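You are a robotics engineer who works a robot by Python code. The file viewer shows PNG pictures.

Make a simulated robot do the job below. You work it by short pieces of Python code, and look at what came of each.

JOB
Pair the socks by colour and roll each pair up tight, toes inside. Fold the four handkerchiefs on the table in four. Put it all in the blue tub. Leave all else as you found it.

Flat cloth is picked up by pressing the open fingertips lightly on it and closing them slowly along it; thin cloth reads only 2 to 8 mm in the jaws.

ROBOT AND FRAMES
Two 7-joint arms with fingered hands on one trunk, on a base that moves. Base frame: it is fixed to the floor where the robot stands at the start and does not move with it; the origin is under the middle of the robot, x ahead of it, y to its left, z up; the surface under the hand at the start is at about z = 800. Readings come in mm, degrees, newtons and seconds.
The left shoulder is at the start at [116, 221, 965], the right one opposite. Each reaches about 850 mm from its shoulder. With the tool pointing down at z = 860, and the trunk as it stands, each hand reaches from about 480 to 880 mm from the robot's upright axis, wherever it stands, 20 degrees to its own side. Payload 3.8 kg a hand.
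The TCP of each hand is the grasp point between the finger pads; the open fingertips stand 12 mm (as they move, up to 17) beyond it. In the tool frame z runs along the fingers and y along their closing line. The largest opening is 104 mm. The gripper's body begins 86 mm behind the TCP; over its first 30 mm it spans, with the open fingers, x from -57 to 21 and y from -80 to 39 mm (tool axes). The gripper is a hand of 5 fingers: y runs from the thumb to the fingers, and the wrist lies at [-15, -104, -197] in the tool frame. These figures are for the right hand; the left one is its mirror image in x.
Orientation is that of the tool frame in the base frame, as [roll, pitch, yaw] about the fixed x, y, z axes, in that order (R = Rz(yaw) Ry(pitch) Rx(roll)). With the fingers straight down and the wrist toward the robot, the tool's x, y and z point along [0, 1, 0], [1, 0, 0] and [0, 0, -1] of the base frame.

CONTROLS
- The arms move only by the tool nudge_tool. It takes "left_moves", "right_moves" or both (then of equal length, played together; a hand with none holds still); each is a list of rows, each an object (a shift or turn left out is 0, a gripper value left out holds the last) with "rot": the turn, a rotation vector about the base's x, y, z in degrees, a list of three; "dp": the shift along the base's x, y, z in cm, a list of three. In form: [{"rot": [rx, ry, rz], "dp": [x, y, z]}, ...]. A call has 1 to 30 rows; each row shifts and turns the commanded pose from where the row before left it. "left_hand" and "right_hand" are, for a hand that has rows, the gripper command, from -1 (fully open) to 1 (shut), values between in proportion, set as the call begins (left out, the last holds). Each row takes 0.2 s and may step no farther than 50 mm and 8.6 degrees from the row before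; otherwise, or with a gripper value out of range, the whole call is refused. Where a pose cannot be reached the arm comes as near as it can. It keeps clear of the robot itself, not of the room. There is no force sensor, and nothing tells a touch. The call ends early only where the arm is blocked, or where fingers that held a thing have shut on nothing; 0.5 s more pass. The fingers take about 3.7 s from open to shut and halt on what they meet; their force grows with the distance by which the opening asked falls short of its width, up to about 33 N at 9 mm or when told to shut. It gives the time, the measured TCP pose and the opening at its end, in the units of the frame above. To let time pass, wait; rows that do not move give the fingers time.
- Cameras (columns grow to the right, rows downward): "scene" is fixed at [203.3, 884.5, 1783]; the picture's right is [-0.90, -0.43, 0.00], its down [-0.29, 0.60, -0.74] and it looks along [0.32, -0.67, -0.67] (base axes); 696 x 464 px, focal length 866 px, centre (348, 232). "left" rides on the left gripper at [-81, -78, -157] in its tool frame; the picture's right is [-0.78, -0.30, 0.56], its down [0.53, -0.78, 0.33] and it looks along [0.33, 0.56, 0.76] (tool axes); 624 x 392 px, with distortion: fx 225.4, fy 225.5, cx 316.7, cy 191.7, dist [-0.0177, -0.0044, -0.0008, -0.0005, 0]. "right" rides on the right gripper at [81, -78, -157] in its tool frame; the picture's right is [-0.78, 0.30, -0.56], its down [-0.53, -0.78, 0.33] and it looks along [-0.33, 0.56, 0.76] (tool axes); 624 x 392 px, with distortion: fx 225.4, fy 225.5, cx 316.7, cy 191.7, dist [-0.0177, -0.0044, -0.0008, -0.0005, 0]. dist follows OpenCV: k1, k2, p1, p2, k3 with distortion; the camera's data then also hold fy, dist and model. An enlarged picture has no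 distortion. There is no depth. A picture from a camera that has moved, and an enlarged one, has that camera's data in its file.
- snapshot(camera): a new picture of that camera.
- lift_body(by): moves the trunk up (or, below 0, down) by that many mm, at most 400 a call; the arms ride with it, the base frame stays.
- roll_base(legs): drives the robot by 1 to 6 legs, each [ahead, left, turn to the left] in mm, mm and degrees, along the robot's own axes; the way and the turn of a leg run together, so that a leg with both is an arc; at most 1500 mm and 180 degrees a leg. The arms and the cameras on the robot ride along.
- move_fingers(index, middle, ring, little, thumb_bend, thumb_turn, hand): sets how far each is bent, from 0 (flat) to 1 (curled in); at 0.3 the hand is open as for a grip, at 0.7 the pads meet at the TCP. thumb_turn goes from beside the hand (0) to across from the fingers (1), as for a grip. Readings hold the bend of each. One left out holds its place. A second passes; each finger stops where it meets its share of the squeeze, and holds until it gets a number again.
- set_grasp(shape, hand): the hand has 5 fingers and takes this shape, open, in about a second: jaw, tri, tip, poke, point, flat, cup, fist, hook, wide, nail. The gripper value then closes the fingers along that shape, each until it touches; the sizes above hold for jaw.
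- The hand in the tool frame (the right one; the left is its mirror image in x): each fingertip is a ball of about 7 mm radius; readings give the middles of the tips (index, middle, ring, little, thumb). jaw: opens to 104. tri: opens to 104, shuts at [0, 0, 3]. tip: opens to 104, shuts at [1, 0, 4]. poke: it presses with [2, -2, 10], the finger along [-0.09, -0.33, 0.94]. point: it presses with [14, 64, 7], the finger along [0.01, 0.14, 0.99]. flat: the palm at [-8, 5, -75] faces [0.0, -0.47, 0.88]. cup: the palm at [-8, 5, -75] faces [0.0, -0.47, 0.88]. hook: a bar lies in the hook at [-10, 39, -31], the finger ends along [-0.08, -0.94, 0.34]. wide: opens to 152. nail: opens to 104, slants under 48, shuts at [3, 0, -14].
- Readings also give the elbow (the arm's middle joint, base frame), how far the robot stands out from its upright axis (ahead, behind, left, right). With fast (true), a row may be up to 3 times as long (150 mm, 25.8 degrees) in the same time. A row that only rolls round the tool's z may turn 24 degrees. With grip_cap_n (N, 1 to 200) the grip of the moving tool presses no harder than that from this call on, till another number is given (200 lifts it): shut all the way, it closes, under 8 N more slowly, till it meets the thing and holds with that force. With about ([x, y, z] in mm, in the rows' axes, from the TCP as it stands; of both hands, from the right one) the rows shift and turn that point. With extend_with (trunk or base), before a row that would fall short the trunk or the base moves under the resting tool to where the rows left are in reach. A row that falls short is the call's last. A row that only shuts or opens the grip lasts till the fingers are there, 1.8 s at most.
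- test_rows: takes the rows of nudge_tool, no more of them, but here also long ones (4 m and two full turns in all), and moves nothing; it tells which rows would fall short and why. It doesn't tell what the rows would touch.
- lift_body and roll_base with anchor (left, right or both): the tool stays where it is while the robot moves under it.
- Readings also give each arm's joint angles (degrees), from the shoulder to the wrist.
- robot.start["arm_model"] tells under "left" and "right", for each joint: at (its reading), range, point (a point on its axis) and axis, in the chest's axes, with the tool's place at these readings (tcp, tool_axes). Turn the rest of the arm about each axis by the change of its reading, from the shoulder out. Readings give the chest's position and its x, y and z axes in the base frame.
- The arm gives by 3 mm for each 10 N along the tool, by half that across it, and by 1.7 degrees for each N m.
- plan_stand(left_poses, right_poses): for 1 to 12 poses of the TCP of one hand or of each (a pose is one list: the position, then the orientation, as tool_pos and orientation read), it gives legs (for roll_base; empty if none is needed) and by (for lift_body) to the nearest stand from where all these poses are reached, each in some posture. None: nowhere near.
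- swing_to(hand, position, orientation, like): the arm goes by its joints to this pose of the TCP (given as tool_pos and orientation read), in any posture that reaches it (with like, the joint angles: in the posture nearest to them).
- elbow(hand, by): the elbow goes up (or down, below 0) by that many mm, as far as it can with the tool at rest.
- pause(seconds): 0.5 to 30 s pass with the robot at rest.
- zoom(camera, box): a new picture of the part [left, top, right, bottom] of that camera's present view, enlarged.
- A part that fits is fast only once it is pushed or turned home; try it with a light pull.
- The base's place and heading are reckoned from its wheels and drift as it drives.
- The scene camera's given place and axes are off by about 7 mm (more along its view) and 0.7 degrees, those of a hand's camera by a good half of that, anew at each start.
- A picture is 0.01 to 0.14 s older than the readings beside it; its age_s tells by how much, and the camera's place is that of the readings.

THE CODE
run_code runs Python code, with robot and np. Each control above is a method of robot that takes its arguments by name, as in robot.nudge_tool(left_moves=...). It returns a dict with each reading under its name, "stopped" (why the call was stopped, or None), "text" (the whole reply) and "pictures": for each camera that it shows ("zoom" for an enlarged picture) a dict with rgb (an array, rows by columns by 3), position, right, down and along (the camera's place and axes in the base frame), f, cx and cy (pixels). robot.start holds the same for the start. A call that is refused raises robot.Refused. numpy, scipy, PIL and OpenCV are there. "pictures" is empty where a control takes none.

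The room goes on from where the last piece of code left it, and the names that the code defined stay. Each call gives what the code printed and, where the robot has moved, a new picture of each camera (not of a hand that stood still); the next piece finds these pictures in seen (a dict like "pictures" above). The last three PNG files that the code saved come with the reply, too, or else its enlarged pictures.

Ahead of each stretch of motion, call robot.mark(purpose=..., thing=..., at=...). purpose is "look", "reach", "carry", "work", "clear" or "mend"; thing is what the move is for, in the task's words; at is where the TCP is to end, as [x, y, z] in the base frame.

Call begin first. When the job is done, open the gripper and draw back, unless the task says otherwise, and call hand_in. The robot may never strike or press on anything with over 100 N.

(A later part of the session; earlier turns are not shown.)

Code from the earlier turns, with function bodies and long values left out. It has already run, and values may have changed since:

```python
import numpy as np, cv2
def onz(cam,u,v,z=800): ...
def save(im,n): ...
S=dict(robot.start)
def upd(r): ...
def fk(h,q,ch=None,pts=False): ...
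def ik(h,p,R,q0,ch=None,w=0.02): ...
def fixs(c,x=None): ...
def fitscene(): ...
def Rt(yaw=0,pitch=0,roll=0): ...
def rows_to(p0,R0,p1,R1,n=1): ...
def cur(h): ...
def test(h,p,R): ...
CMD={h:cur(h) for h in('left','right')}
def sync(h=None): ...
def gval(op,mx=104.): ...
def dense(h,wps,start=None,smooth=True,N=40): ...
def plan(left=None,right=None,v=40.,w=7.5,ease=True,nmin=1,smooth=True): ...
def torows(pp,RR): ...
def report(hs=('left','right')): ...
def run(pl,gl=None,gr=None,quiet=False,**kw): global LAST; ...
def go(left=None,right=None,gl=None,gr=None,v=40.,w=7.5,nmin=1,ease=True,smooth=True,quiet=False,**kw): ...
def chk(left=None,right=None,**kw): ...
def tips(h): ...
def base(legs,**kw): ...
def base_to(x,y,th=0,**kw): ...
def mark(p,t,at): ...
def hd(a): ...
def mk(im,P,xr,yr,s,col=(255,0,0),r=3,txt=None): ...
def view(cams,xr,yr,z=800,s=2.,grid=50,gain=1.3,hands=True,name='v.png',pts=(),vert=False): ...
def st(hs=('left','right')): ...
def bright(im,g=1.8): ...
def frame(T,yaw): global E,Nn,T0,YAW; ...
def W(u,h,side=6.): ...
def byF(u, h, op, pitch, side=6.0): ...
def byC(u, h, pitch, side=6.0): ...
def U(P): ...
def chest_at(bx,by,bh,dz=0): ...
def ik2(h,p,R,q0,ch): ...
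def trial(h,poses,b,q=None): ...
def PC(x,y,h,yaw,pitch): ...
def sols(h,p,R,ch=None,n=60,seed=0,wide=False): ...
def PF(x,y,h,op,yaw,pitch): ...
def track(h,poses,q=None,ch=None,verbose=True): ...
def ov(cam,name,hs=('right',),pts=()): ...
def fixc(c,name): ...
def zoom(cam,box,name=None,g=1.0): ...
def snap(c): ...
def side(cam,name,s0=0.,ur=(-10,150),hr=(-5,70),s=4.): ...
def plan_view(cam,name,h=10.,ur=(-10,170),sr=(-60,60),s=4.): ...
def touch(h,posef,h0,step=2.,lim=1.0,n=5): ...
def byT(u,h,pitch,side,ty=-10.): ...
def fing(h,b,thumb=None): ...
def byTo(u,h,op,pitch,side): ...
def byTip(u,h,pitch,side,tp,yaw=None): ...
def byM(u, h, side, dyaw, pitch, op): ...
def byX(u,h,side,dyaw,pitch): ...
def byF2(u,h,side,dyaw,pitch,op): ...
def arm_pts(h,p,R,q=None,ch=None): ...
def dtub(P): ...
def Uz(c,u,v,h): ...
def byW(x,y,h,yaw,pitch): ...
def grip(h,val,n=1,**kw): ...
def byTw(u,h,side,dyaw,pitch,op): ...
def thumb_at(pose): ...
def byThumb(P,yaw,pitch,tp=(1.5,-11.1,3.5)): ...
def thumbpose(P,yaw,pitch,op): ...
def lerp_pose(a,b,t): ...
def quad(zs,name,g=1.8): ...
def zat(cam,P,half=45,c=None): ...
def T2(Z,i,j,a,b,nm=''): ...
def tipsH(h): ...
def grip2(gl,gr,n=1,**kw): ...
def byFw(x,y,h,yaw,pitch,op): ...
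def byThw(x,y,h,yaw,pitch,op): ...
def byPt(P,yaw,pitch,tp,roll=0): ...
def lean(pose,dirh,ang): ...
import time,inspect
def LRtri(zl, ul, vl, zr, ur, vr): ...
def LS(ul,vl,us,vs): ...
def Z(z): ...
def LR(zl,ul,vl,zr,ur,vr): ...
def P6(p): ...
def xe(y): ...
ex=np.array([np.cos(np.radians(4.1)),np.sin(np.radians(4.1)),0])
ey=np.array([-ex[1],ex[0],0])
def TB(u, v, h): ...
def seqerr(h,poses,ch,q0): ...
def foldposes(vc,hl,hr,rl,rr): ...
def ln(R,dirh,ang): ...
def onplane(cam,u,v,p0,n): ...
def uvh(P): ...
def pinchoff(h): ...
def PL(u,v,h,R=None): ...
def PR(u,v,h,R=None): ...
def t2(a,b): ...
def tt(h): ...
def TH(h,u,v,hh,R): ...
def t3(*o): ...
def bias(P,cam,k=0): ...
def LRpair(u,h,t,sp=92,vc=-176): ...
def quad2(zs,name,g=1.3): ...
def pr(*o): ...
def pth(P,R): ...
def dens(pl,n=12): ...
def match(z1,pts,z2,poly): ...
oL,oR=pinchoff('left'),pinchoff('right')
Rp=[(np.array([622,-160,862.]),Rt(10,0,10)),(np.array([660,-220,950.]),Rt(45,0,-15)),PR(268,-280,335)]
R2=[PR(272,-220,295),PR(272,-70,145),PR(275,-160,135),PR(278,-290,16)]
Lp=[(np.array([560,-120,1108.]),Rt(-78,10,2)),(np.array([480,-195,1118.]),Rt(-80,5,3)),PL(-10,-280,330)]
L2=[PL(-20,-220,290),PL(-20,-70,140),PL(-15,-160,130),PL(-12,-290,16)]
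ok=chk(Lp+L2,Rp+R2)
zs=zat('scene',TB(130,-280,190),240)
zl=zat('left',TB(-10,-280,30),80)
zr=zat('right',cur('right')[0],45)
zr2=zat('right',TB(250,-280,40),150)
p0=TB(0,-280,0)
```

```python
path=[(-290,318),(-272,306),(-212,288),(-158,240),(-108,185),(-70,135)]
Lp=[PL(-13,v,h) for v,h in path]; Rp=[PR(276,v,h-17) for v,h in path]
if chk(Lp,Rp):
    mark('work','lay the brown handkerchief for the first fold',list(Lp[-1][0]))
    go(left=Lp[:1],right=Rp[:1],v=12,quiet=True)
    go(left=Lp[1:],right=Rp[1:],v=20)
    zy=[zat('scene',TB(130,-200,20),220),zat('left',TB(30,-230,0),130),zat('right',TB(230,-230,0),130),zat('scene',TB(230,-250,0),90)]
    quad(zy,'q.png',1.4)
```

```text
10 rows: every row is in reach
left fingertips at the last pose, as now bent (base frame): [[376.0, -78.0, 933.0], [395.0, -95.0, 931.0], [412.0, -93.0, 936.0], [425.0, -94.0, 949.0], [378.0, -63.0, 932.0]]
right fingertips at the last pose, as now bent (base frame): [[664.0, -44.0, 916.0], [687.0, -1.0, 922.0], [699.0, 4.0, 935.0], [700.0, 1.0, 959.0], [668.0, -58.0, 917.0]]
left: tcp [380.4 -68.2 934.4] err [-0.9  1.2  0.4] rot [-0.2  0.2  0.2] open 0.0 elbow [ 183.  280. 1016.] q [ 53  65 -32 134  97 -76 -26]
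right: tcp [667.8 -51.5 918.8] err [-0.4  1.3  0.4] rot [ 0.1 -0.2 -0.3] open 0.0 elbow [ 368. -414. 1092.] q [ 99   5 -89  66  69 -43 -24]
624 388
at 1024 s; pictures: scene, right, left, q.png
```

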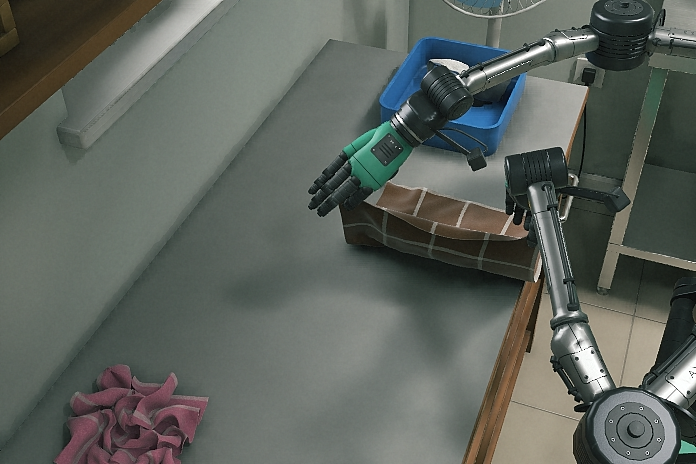

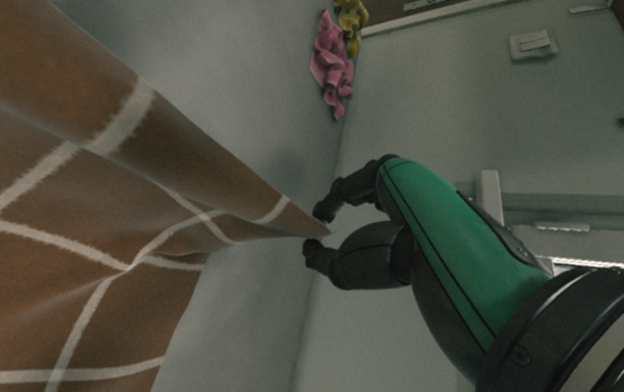

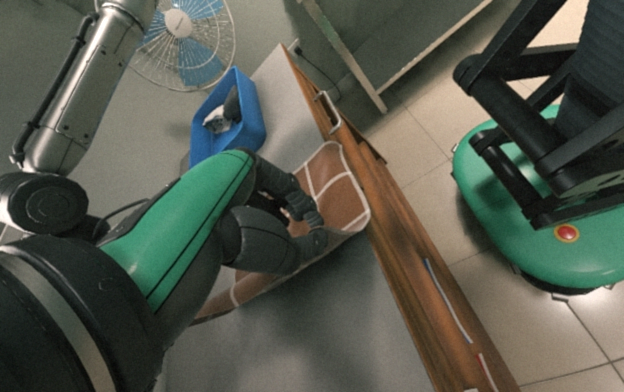

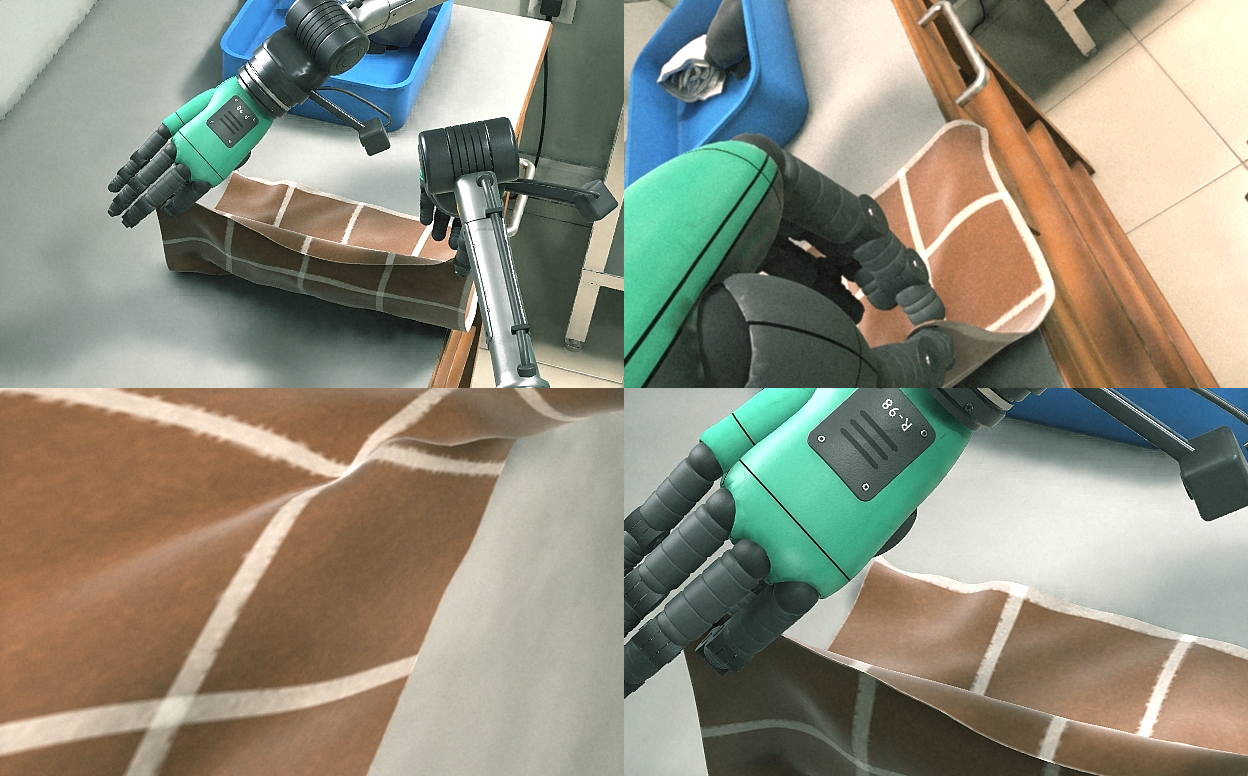

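```python
zl=zy[1]; zs=zy[3]; zr=zy[2]
print('B',uvh(onz(zs,878-624,560-388,800)),'stripes',[uvh(onz(zs,u-624,v-388,801)) for u,v in [(1020,586),(1183,637)]])
print('far side',[uvh(onz(zr,u,v-388,799)) for u,v in [(368,775),(415,655),(503,468)]])
print('near side',[uvh(onz(zl,u-624,v,795)) for u,v in [(988,130),(1005,192),(1052,290)]],'bottom edge',[uvh(onz(zl,u-624,v,802)) for u,v in [(950,121),(900,168)]])
print('rim',[uvh(onz(zl,u-624,v,797)) for u,v in [(895,5),(945,118),(1040,335),(1060,385)]])
z1_=zat('left',TB(-10,-275,0),45); z2_=zat('right',TB(280,-270,0),50); z3_=zat('right',TB(130,-70,130),90); z4_=zat('scene',TB(130,-70,120),170)
quad([z1_,z2_,z3_,z4_],'q.png',1.4)
```

```text
B [ 285.3 -273.4    3. ] stripes [array([ 217.2, -278. ,    4. ]), array([ 136.8, -269.9,    4. ])]
far side [array([ 278.5, -231.2,    2. ]), array([ 277.3, -191.5,    2. ]), array([ 283.3, -113.3,    2. ])]
near side [array([ -25.7, -253.2,   -2. ]), array([ -17.7, -199. ,   -2. ]), array([ -18.4, -120.2,   -2. ])] bottom edge [array([  -4.2, -277.7,    5. ]), array([  49.8, -271.9,    5. ])]
rim [array([   2. , -449.7,    0. ]), array([   0.4, -288.9,    0. ]), array([ -1. , -98.7,   0. ]), array([ -0.2, -68.1,   0. ])]
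624 388
at 1024 s; pictures: q.png
```

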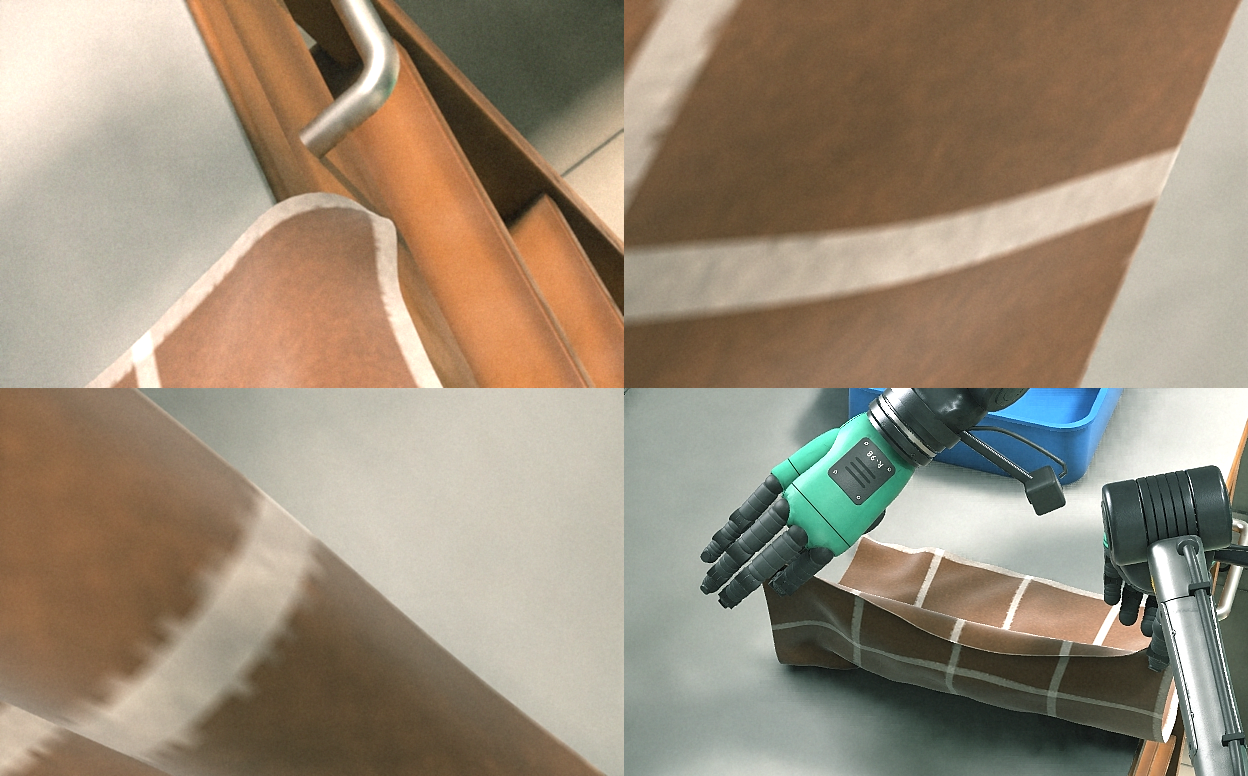

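```python
Lp=[PL(-15,-125,138),PL(-16,-190,118),PL(-17,-238,76,Rt(-84,-4,4)),PL(-17,-262,32,Rt(-84,-8,6))]
Rp=[PR(278,-120,124),PR(278,-180,106,Rt(83,4,-35)),PR(278,-224,68,Rt(84,9,-35)),PR(278,-246,30,Rt(85,14,-35))]
if chk(Lp,Rp):
    mark('work','fold the brown handkerchief in half',list(Lp[-1][0]))
    go(left=Lp,right=Rp,v=22)
    zy=[zat('scene',TB(130,-200,10),200),zat('left',TB(0,-250,10),70),zat('right',TB(270,-240,10),70),zat('scene',TB(240,-230,0),80)]
    quad(zy,'q.png',1.5)
```

```text
7 rows: every row is in reach
left fingertips at the last pose, as now bent (base frame): [[386.0, -270.0, 829.0], [405.0, -287.0, 825.0], [421.0, -286.0, 831.0], [434.0, -289.0, 844.0], [388.0, -256.0, 830.0]]
right fingertips at the last pose, as now bent (base frame): [[678.0, -220.0, 829.0], [699.0, -179.0, 846.0], [710.0, -177.0, 860.0], [711.0, -185.0, 883.0], [683.0, -234.0, 827.0]]
left: tcp [ 390.3 -262.1  831.7] err [-0.8 -0.   0.4] rot [-0.2 -0.2  0. ] open 0.0 elbow [303. 120. 945.] q [ 64  25 -66 118  59 -80  -5]
right: tcp [ 682.9 -229.   830.1] err [0.  0.2 0.3] rot [-0.1  0.  -0.4] open 0.0 elbow [ 315. -566. 1016.] q [ 81  36 -82  80  94 -24 -62]
624 388
at 1027 s; pictures: scene, right, left, q.png
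```

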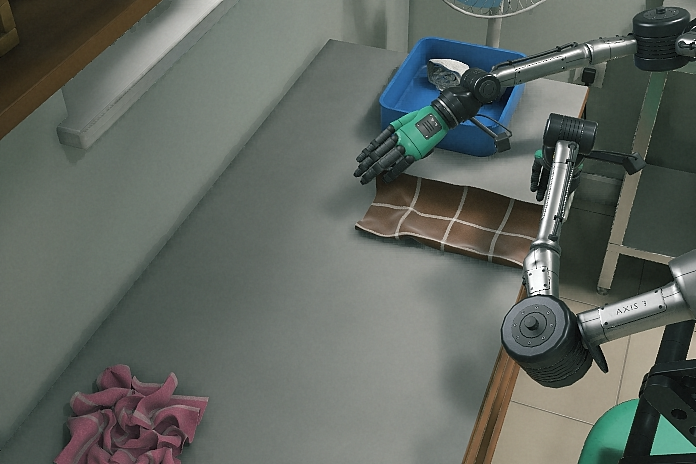

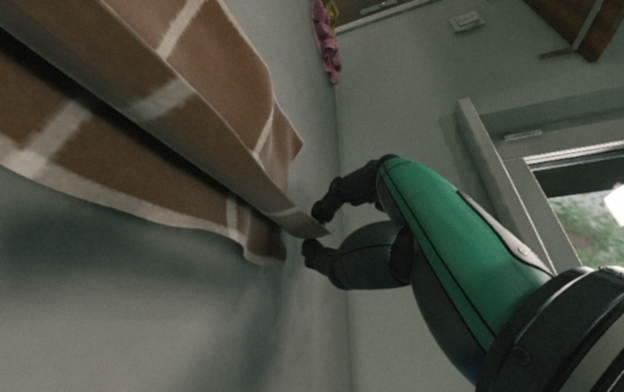

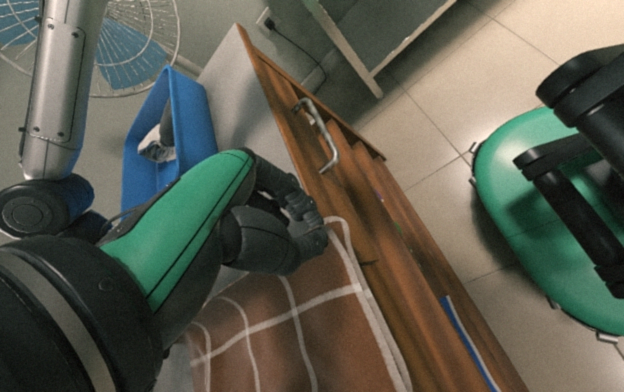

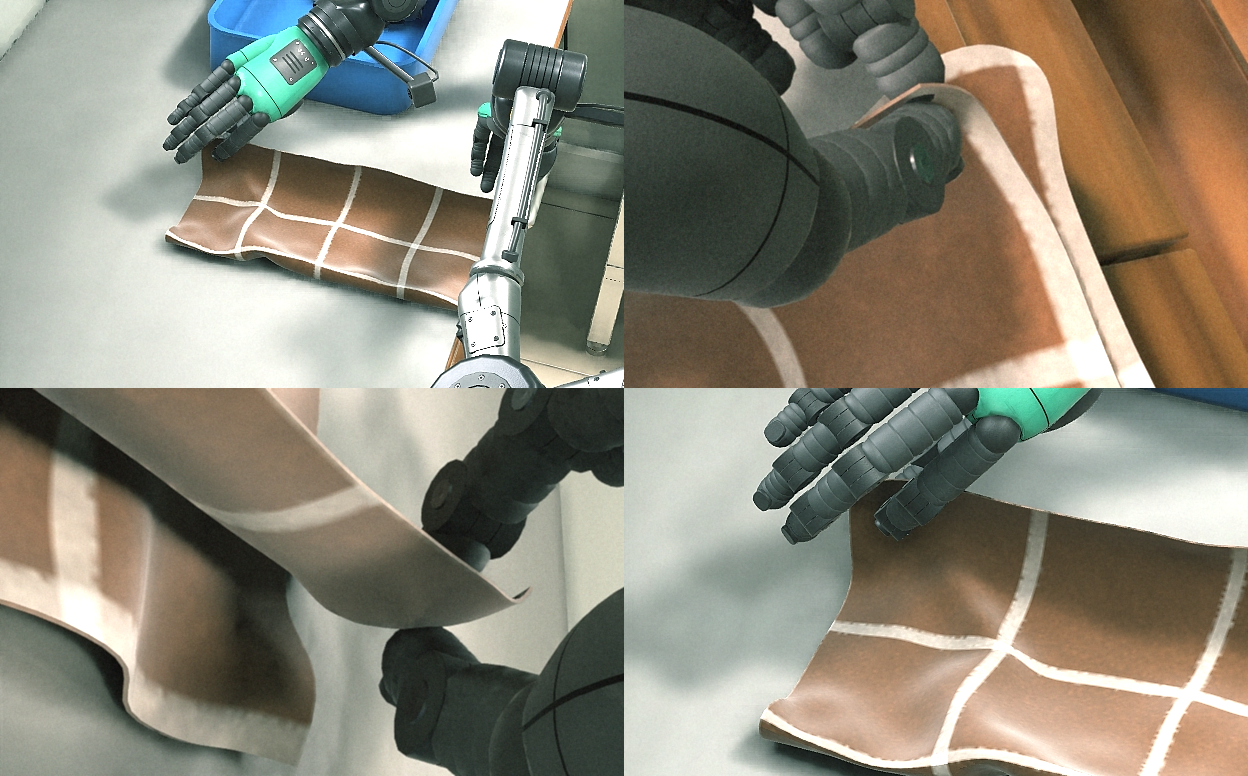

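```python
Lf=PL(-19,-269,17,Rt(-84,-4,8)); Rf=PR(279,-253,16,Rt(85,9,-35))
go(left=[Lf],right=[Rf],v=12,quiet=True)
mark('clear','brown handkerchief',list(Lf[0]+[0,0,50]))
go(left=[(Lf[0]+[0,-3,3],Lf[1])],right=[(Rf[0]+[0,-8,4],Rf[1])],gl=gval(40),gr=gval(44),nmin=7,quiet=True)
Lp=[(Lf[0]+[0,-5,40],Lf[1]),(TB(20,-170,85),Rt(-55,15,0))]
Rp=[(Rf[0]+[0,-12,45],Rf[1]),(TB(220,-270,95),Rt(60,15,-18))]
go(left=Lp,right=Rp,v=28)
base_to(-58,-200,0)
zy=[zat('scene',TB(130,-200,10),200),zat('left',TB(-10,-200,0),110),zat('right',TB(130,-200,10),170),zat('scene',TB(0,-200,0),100)]
quad(zy,'q.png',1.5)
report(['left','right'])
```

```text
left: tcp [ 417.  -167.5  882.4] err [-0.4  1.1  0.4] rot [ 0.1 -0.2  0. ] open 39.8 elbow [196. 248. 959.] q [ 46  54 -46 138  54 -57  14]
right: tcp [ 623.9 -252.8  892.3] err [-0.2  1.5  0.3] rot [ 0.2 -0.3 -0.1] open 43.9 elbow [ 295. -611. 1064.] q [ 91  47 -86 101  65 -35   0]
base [-58.7, -198.2, 0.2] None
624 388
left: tcp [ 348.9 -168.9  881.8] err [0. 0. 0.] rot [0. 0. 0.] open 39.8 elbow [129. 247. 959.] q [ 46  54 -46 138  54 -57  14]
right: tcp [ 555.6 -254.4  891.8] err [0. 0. 0.] rot [0. 0. 0.] open 43.9 elbow [ 224. -612. 1064.] q [ 91  46 -86 101  65 -35   0]
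at 1034 s; pictures: scene, right, left, q.png
```

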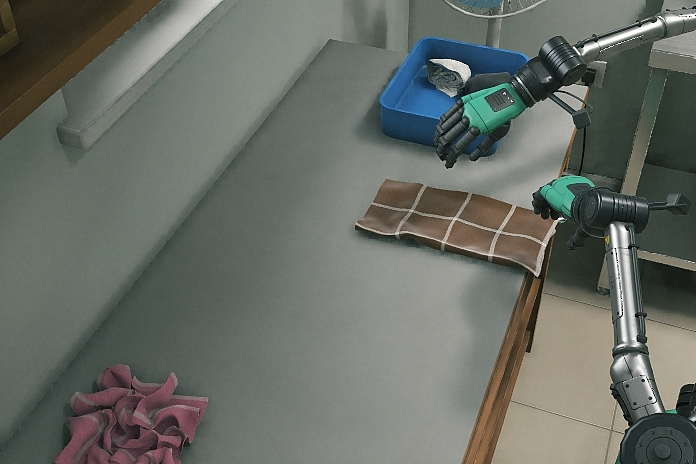

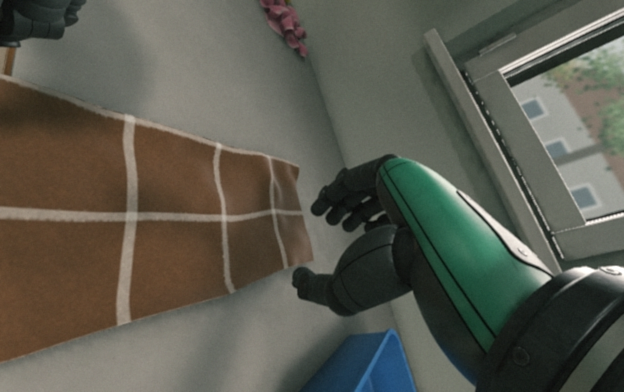

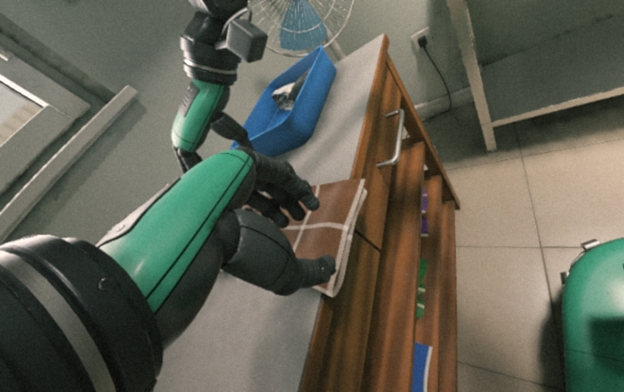

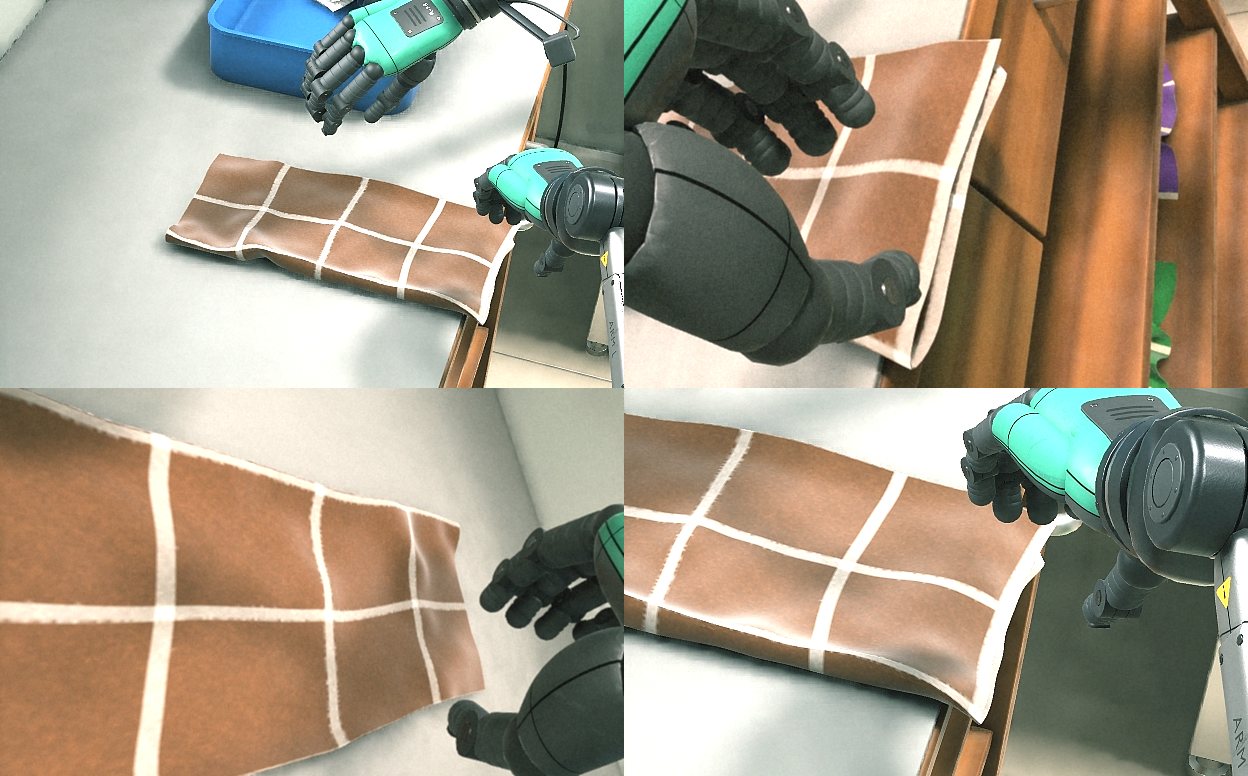

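```python
zl0=zy[1]
mark('reach','near end of the half-folded brown handkerchief',list(TB(-20,-195,-5)))
for h in ('left','right'):
    r=robot.move_fingers(hand=h,index=0.16,middle=0.16,ring=0.16,little=0.16,thumb_bend=0.62); upd(r)
THO={'left':np.array([-2,-17,2.]),'right':np.array([2,-18,3.])}
def TH(h,u,v,hh,R): return (TB(u,v,hh)-R@THO[h],R)
RL3=Rt(-20,46,0); RR3=Rt(26,46,0)
Lp=[TH('left',-55,-150,45,Rt(-42,28,0)),TH('left',-52,-143,5,Rt(-26,42,0)),TH('left',-48,-142,-28,RL3)]
Rp=[TH('right',50,-270,65,Rt(45,28,-8)),TH('right',-45,-258,25,Rt(30,42,0)),TH('right',-48,-250,-28,RR3)]
if chk(Lp,Rp):
    go(left=Lp,right=Rp,v=30,w=7)
    print(np.round(tt('left')[4]),np.round(tt('right')[4]))
    yl=zat('left',TB(-15,-195,-5),100); yr=zat('right',TB(-15,-195,-5),100)
    yl2=zat('left',TB(-15,-140,-8),40); yr2=zat('right',TB(-15,-250,-8),40)
    quad([yl,yr,yl2,yr2],'q.png',1.8)
```

```text
8 rows: every row is in reach
left fingertips at the last pose, as now bent (base frame): [[400.0, -173.0, 846.0], [413.0, -157.0, 844.0], [412.0, -137.0, 845.0], [399.0, -112.0, 850.0], [346.0, -145.0, 767.0]]
right fingertips at the last pose, as now bent (base frame): [[400.0, -225.0, 829.0], [410.0, -241.0, 827.0], [415.0, -257.0, 833.0], [408.0, -280.0, 841.0], [354.0, -255.0, 769.0]]
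left: tcp [ 357.1 -147.3  783.6] err [-0.9 -0.2  1. ] rot [-0.1  0.   0.2] open 86.9 elbow [-111.  127.  853.] q [-19  24 -27 132 -50 -19  54]
right: tcp [ 365.6 -251.4  785. ] err [ 0.1 -0.7  1. ] rot [-0.1  0.  -0.1] open 81.4 elbow [  51. -651.  927.] q [ 22  57 -66 131 -58 -43  96]
[ -1. -22.   2.] [  1. -17.   2.]
624 388
at 1040 s; pictures: scene, right, left, q.png
```

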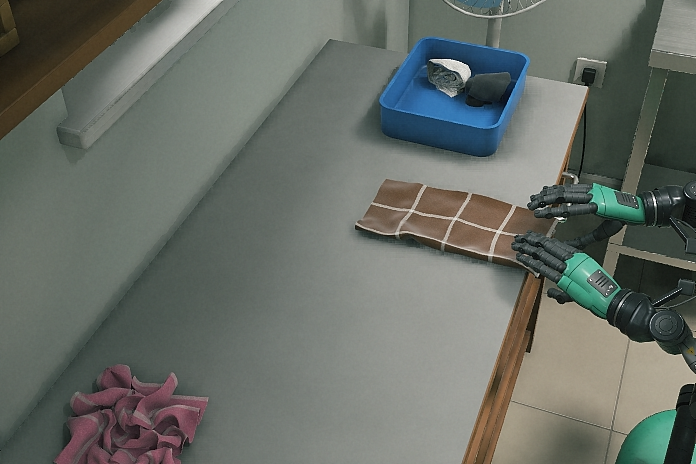

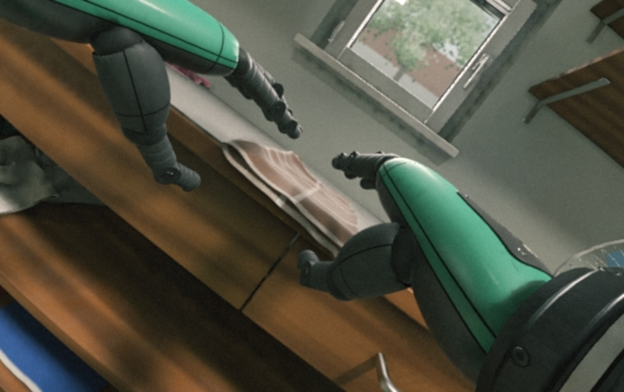

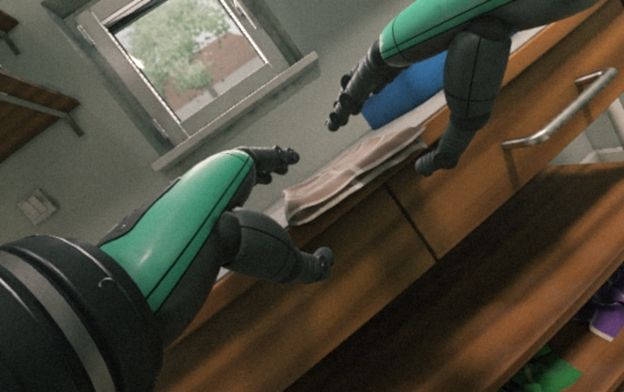

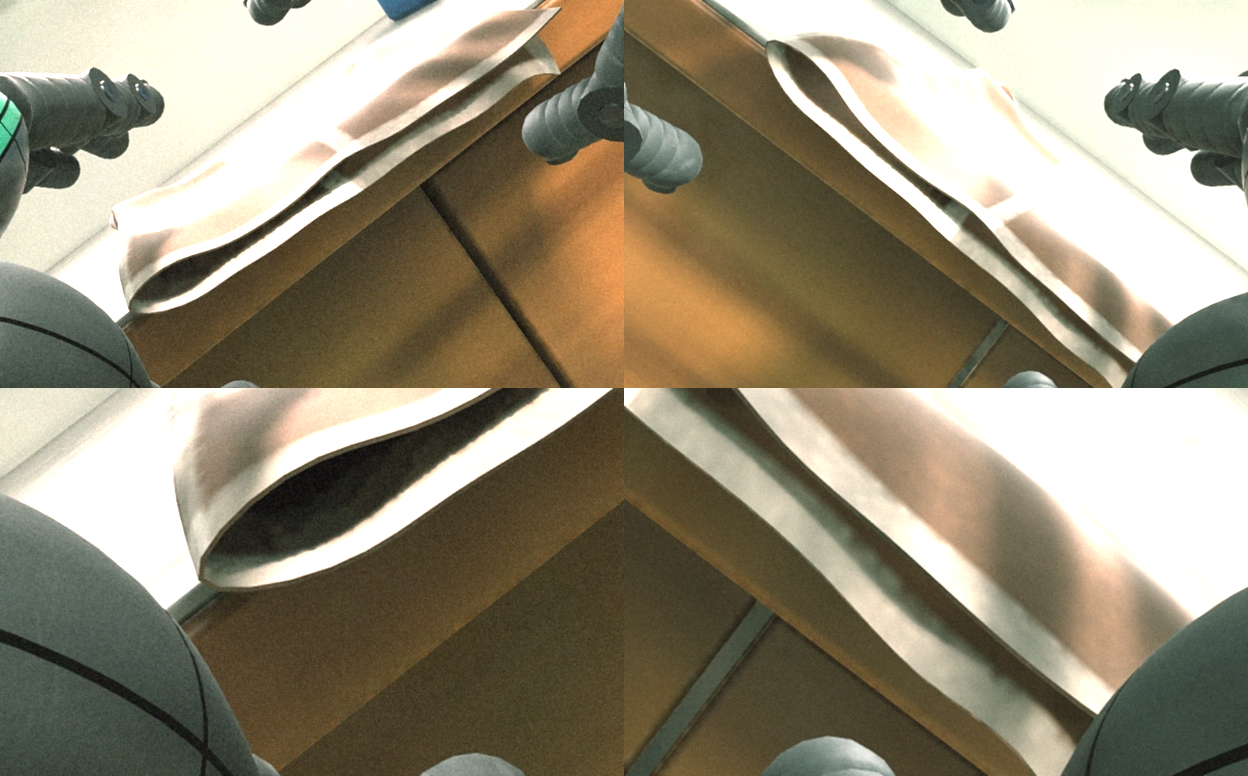

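```python
import time
report(['left','right'])
print(THO, oL, oR)
```

```text
left: tcp [ 357.1 -147.3  783.6] err [-0.9 -0.2  1. ] rot [-0.1  0.   0.2] open 86.9 elbow [-111.  127.  853.] q [-19  24 -27 132 -50 -19  54]
right: tcp [ 365.6 -251.4  785. ] err [ 0.1 -0.7  1. ] rot [-0.1  0.  -0.1] open 81.4 elbow [  51. -651.  927.] q [ 22  57 -66 131 -58 -43  96]
{'left': array([ -2., -17.,   2.]), 'right': array([  2., -18.,   3.])} [-4.3   1.05  1.75] [4.4 2.1 1.1]
at 1040 s; pictures: none, as the robot has not moved
```

```python
print(np.round([uvh(p) for p in tips('left')])); print(np.round([uvh(p) for p in tips('right')]))
zs=[zat('left',TB(-15,-150,-3),45), zat('right',TB(-15,-245,-3),45), zat('scene',TB(20,-200,0),60), snap('scene')]
al,ar,asc=zs[:3]
quad([al,ar,snap('left'),snap('right')],'q.png',1.8)
save(bright(asc['rgb'],1.5),'s.png')
save(zs[3]['rgb'],'s2.png')
```

```text
[[   3. -172.   49.]
 [  17. -158.   48.]
 [  18. -138.   49.]
 [   6. -111.   53.]
 [ -52. -140.  -31.]]
[[   5. -223.   49.]
 [  19. -238.   49.]
 [  19. -257.   51.]
 [   7. -282.   55.]
 [ -48. -252.  -26.]]
624 388
at 1040 s; pictures: q.png, s.png, s2.png
```

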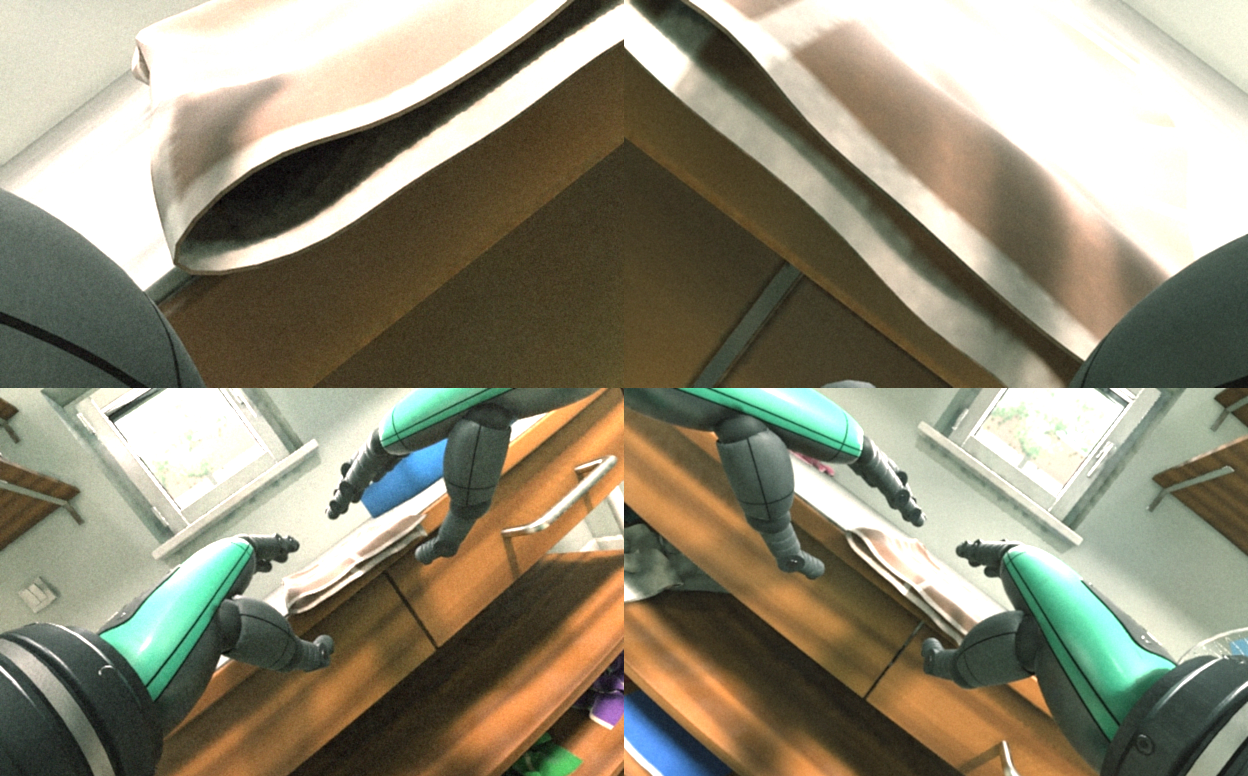

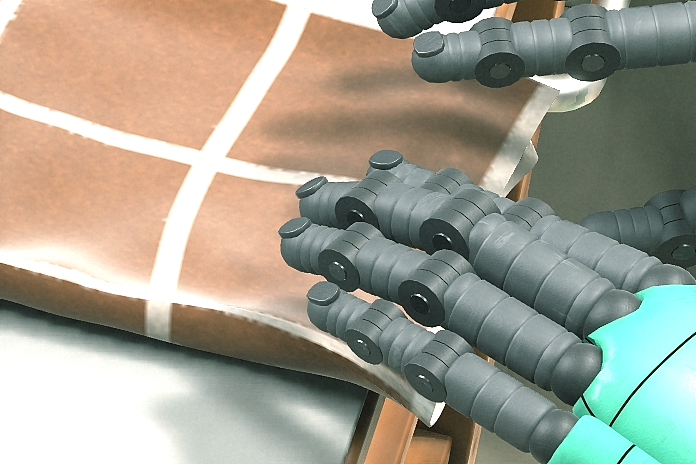

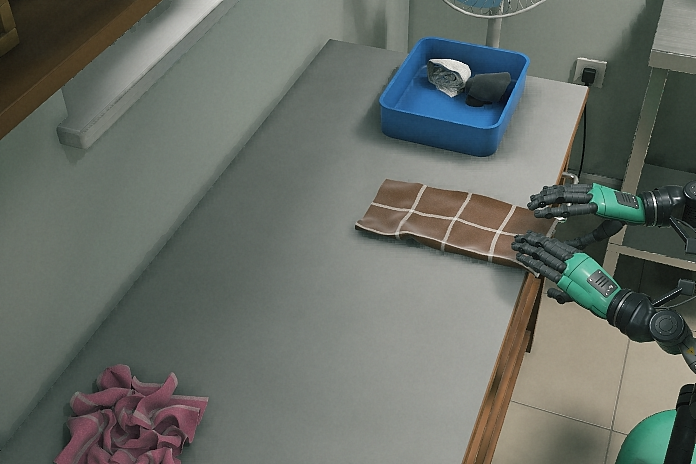

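```python
for n,a,b in [('loop',(291,368),(130,310)),('top',(376,38),(561,8)),('bot',(382,70),(559,73)),('st1',(325,178),(343,157)),('st2',(338,203),(358,192))]:
    print(n,t3((zl0,*a),(yl,*b)))
print(np.round(zl0['position']),np.round(yl['position']),np.round(al['position']), np.round(ar['position']))
# rim (top of the wood band) and band's lower edge
for p in [(160,302),(200,272)]: print('L rim', np.round(uvh(onz(al,*p,797))))
for p in [(430,455),(365,400),(352,455),(520,10)]: print('scene', np.round(uvh(onz(asc,*p,797))))
for uu in (-8,-4,0,4):
    print(uu,[np.round(uvh(onplane(al,*p,TB(uu,0,0),ex))) for p in [(160,302),(320,382),(620,142)]],[np.round(uvh(onplane(ar,*p,TB(uu,0,0),ex))) for p in [(4,142),(320,382)]])
```

```text
loop (array([ -21.7, -129.4,    2.3]), np.float64(1.2))
top (array([ -23.6, -289. ,   -5.8]), np.float64(1.8))
bot (array([ -19.1, -280.4,  -22.8]), np.float64(1.2))
st1 (array([ -14.3, -209.8,   -2.1]), np.float64(0.8))
st2 (array([ -15.6, -204.8,  -14. ]), np.float64(2.8))
[ 214. -121. 1011.] [ 172. -169.  834.] [ 172. -169.  834.] [ 180. -248.  843.]
L rim [ -22. -126.    0.]
L rim [ -23. -132.    0.]
scene [ -21. -122.    0.]
scene [   1. -136.   -0.]
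scene [  -1. -114.   -0.]
scene [  -4. -317.    0.]
-8 [array([  -8., -124.,   -3.]), array([  -8., -134.,  -26.]), array([  -8., -189.,  -26.])] [array([  -8., -205.,  -26.]), array([  -8., -262.,  -26.])]
-4 [array([  -4., -123.,   -3.]), array([  -4., -134.,  -27.]), array([  -4., -190.,  -27.])] [array([  -4., -204.,  -28.]), array([  -4., -263.,  -27.])]
0 [array([  -0., -123.,   -4.]), array([  -0., -134.,  -28.]), array([  -0., -190.,  -28.])] [array([  -0., -204.,  -29.]), array([  -0., -263.,  -28.])]
4 [array([   4., -122.,   -5.]), array([   4., -133.,  -29.]), array([   4., -191.,  -29.])] [array([   4., -203.,  -31.]), array([   4., -264.,  -30.])]
at 1040 s; pictures: none, as the robot has not moved
```

```python
quad([zl0,yl,yr,yl2],'q.png',1.3)
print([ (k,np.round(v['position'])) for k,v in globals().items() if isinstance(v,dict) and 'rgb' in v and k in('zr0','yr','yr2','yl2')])
```

```text
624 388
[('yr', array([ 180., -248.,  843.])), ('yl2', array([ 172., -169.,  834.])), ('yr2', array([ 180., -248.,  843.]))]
at 1040 s; pictures: q.png
```

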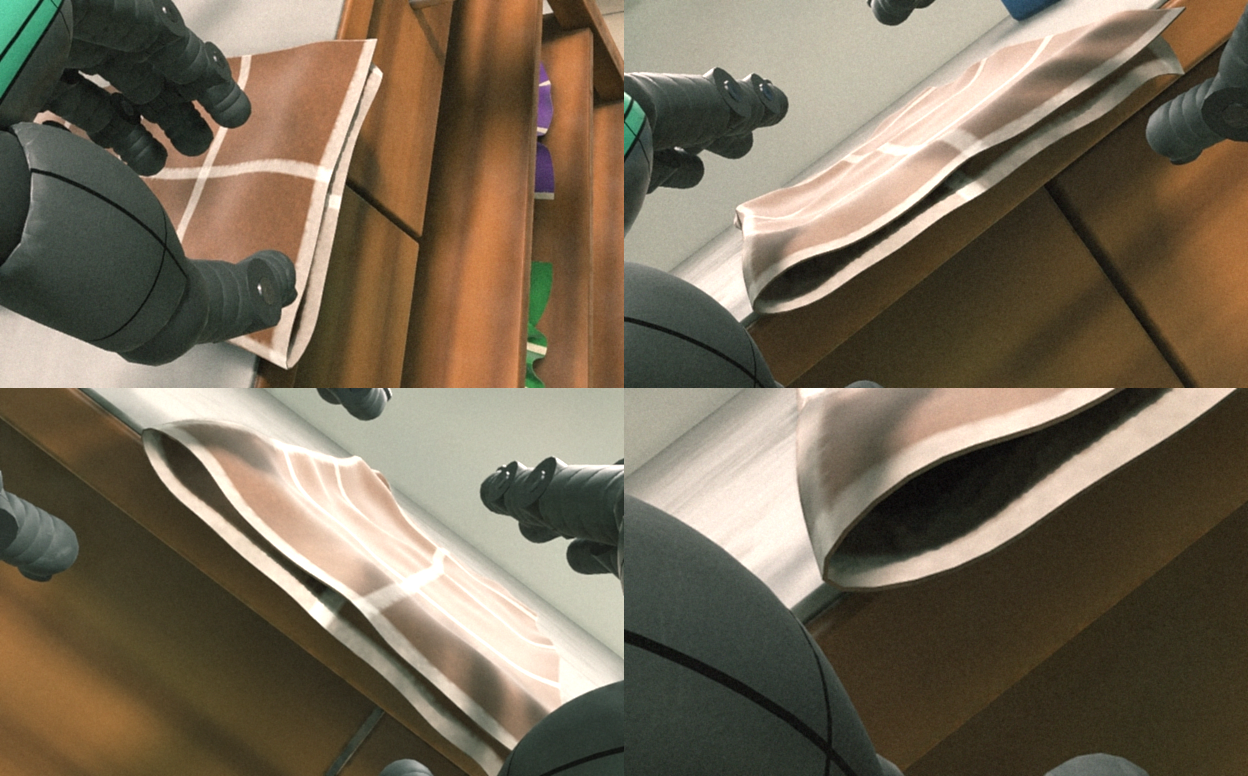

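```python
poly=[(291,368),(305,350),(318,315),(325,265),(338,203),(352,160),(365,120),(382,78)]
for p in [(175,308),(215,285),(280,245),(358,195),(420,152),(480,107),(520,82)]:
    r=match(yl,[p],zl0,poly)[0]; print(p,np.round(uvh(np.array(r[0],float))),r[1])
poly=[(288,360),(296,325),(308,260),(325,178),(345,120),(376,38)]
for p in [(170,260),(250,215),(343,157),(440,100),(500,55)]:
    r=match(yl,[p],zl0,poly)[0]; print('top',p,np.round(uvh(np.array(r[0],float))),r[1])
```

```text
(175, 308) [ -22. -141.   -5.] 0.1
(215, 285) [ -22. -154.   -7.] 0.3
(280, 245) [ -18. -178.  -11.] 0.5
(358, 195) [ -16. -207.  -14.] 0.1
(420, 152) [ -19. -231.  -15.] 0.3
(480, 107) [ -22. -252.  -15.] 0.1
(520, 82) [ -24. -267.  -16.] 0.3
top (170, 260) [ -23. -149.    7.] 0.2
top (250, 215) [ -19. -176.    2.] 0.1
top (343, 157) [ -15. -211.   -2.] 0.3
top (440, 100) [ -16. -246.   -7.] 0.7
top (500, 55) [ -20. -268.   -6.] 0.5
at 1040 s; pictures: none, as the robot has not moved
```

```python
THO['left']=tt('left')[4]; THO['right']=tt('right')[4]; print(THO)
mark('reach','brown handkerchief',TB(-8,-200,12))
L=[TH('left',-22,-149,-30,RL3),TH('left',-13,-149,-24,RL3),TH('left',-13,-149,-4,RL3),TH('left',-12,-149,8,RL3),TH('left',-9,-149,12,RL3)]
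R=[TH('right',-22,-256,-34,RR3),TH('right',-13,-256,-30,RR3),TH('right',-13,-256,-6,RR3),TH('right',-12,-256,8,RR3),TH('right',-9,-256,12,RR3)]
if chk(L,R,v=9):
    go(left=L,right=R,v=9)
print(np.round([uvh(p) for p in tips('left')])); print(np.round([uvh(p) for p in tips('right')]))
quad([zat('left',TB(-10,-170,10),70), zat('right',TB(-10,-235,10),70), zat('scene',TB(20,-200,0),60), zat('left',TB(-10,-256,10),40)],'q.png',1.4)
```

```text
{'left': array([ -1.1, -22.1,   2.3]), 'right': array([  1.2, -17.3,   2.1])}
11 rows: every row is in reach
left fingertips at the last pose, as now bent (base frame): [[442.0, -179.0, 889.0], [456.0, -163.0, 888.0], [455.0, -144.0, 889.0], [441.0, -118.0, 894.0], [386.0, -150.0, 809.0]]
right fingertips at the last pose, as now bent (base frame): [[445.0, -225.0, 885.0], [459.0, -239.0, 885.0], [461.0, -258.0, 886.0], [450.0, -284.0, 890.0], [394.0, -257.0, 810.0]]
left: tcp [ 399.1 -153.7  827.2] err [-1.1 -0.4  0.7] rot [0.1 0.1 0.2] open 92.0 elbow [-39. 152. 842.] q [ -4  29 -32 133 -35 -31  49]
right: tcp [ 404.2 -253.8  824.2] err [-0.4 -0.7  1.3] rot [-0.1  0.  -0.2] open 81.4 elbow [  73. -652.  936.] q [ 29  58 -62 132 -44 -41  89]
[[  44. -182.   92.]
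 [  58. -167.   91.]
 [  59. -147.   93.]
 [  48. -121.   97.]
 [ -12. -147.    8.]]
[[  43. -228.   88.]
 [  57. -244.   88.]
 [  57. -262.   90.]
 [  45. -287.   94.]
 [ -10. -257.   13.]]
624 388
at 1043 s; pictures: scene, right, left, q.png
```

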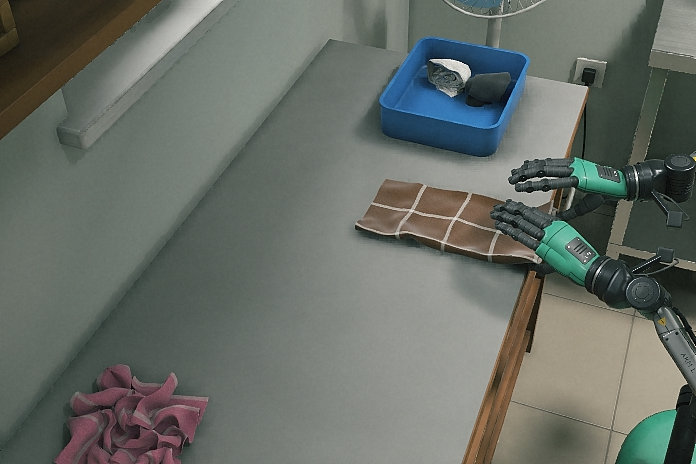

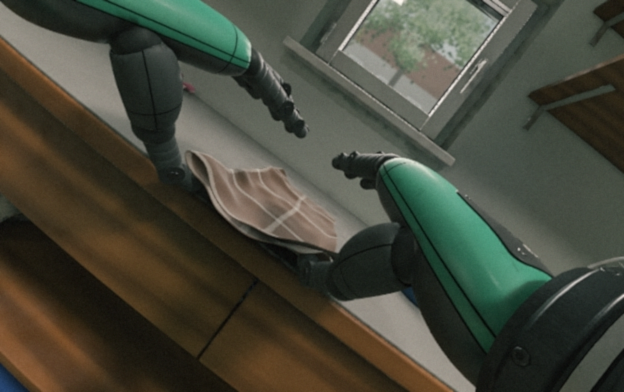

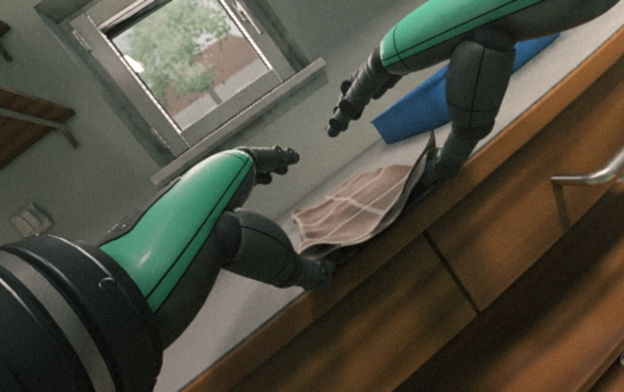

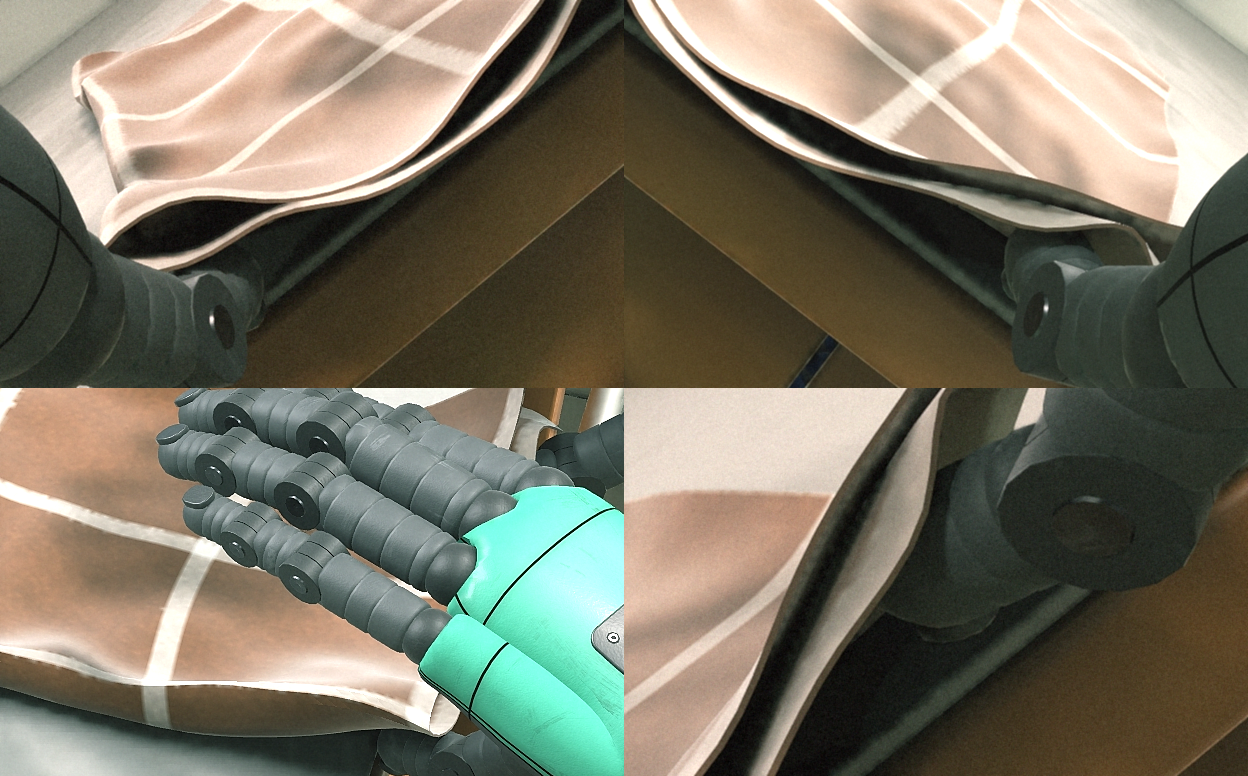

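```python
go(left=[(CMD['left'][0]+2*ex+np.array([0,0,3.]),RL3)],right=[(CMD['right'][0]+1*ex,RR3)],v=9,quiet=True)
for h in ('left','right'):
    r=robot.move_fingers(index=.76,middle=.76,ring=.45,little=.45,thumb_bend=.71,hand=h); upd(r)
upd(robot.pause(seconds=1.2))
for h in ('left','right'): print(np.round(tt(h),1), S[h+'_opening']); print(np.round([uvh(p) for p in tips(h)]))
quad([zat('left',TB(-5,-165,18),60), zat('right',TB(-5,-240,18),60), zat('scene',TB(20,-200,0),60), zat('left',TB(-5,-256,18),40)],'q.png',1.4)
```

```text
[[ -5.8   0.6   0.2]
 [  7.9  -2.5  -7. ]
 [ 27.9  39.8  -0.1]
 [ 43.4  41.8 -12.5]
 [ -0.8 -12.1   4. ]] 0.0
[[   3. -160.   33.]
 [   2. -145.   36.]
 [  41. -140.   61.]
 [  41. -123.   71.]
 [  -1. -153.   21.]]
[[  6.2   8.9   3.8]
 [-11.   12.8   0.2]
 [-28.4  41.1   0.3]
 [-41.9  39.8 -11.6]
 [  2.2  -5.1   1.8]] 1.0
[[   8. -244.   30.]
 [  14. -260.   36.]
 [  39. -269.   56.]
 [  35. -285.   64.]
 [  -1. -252.   22.]]
624 388
at 1048 s; pictures: scene, right, left, q.png
```

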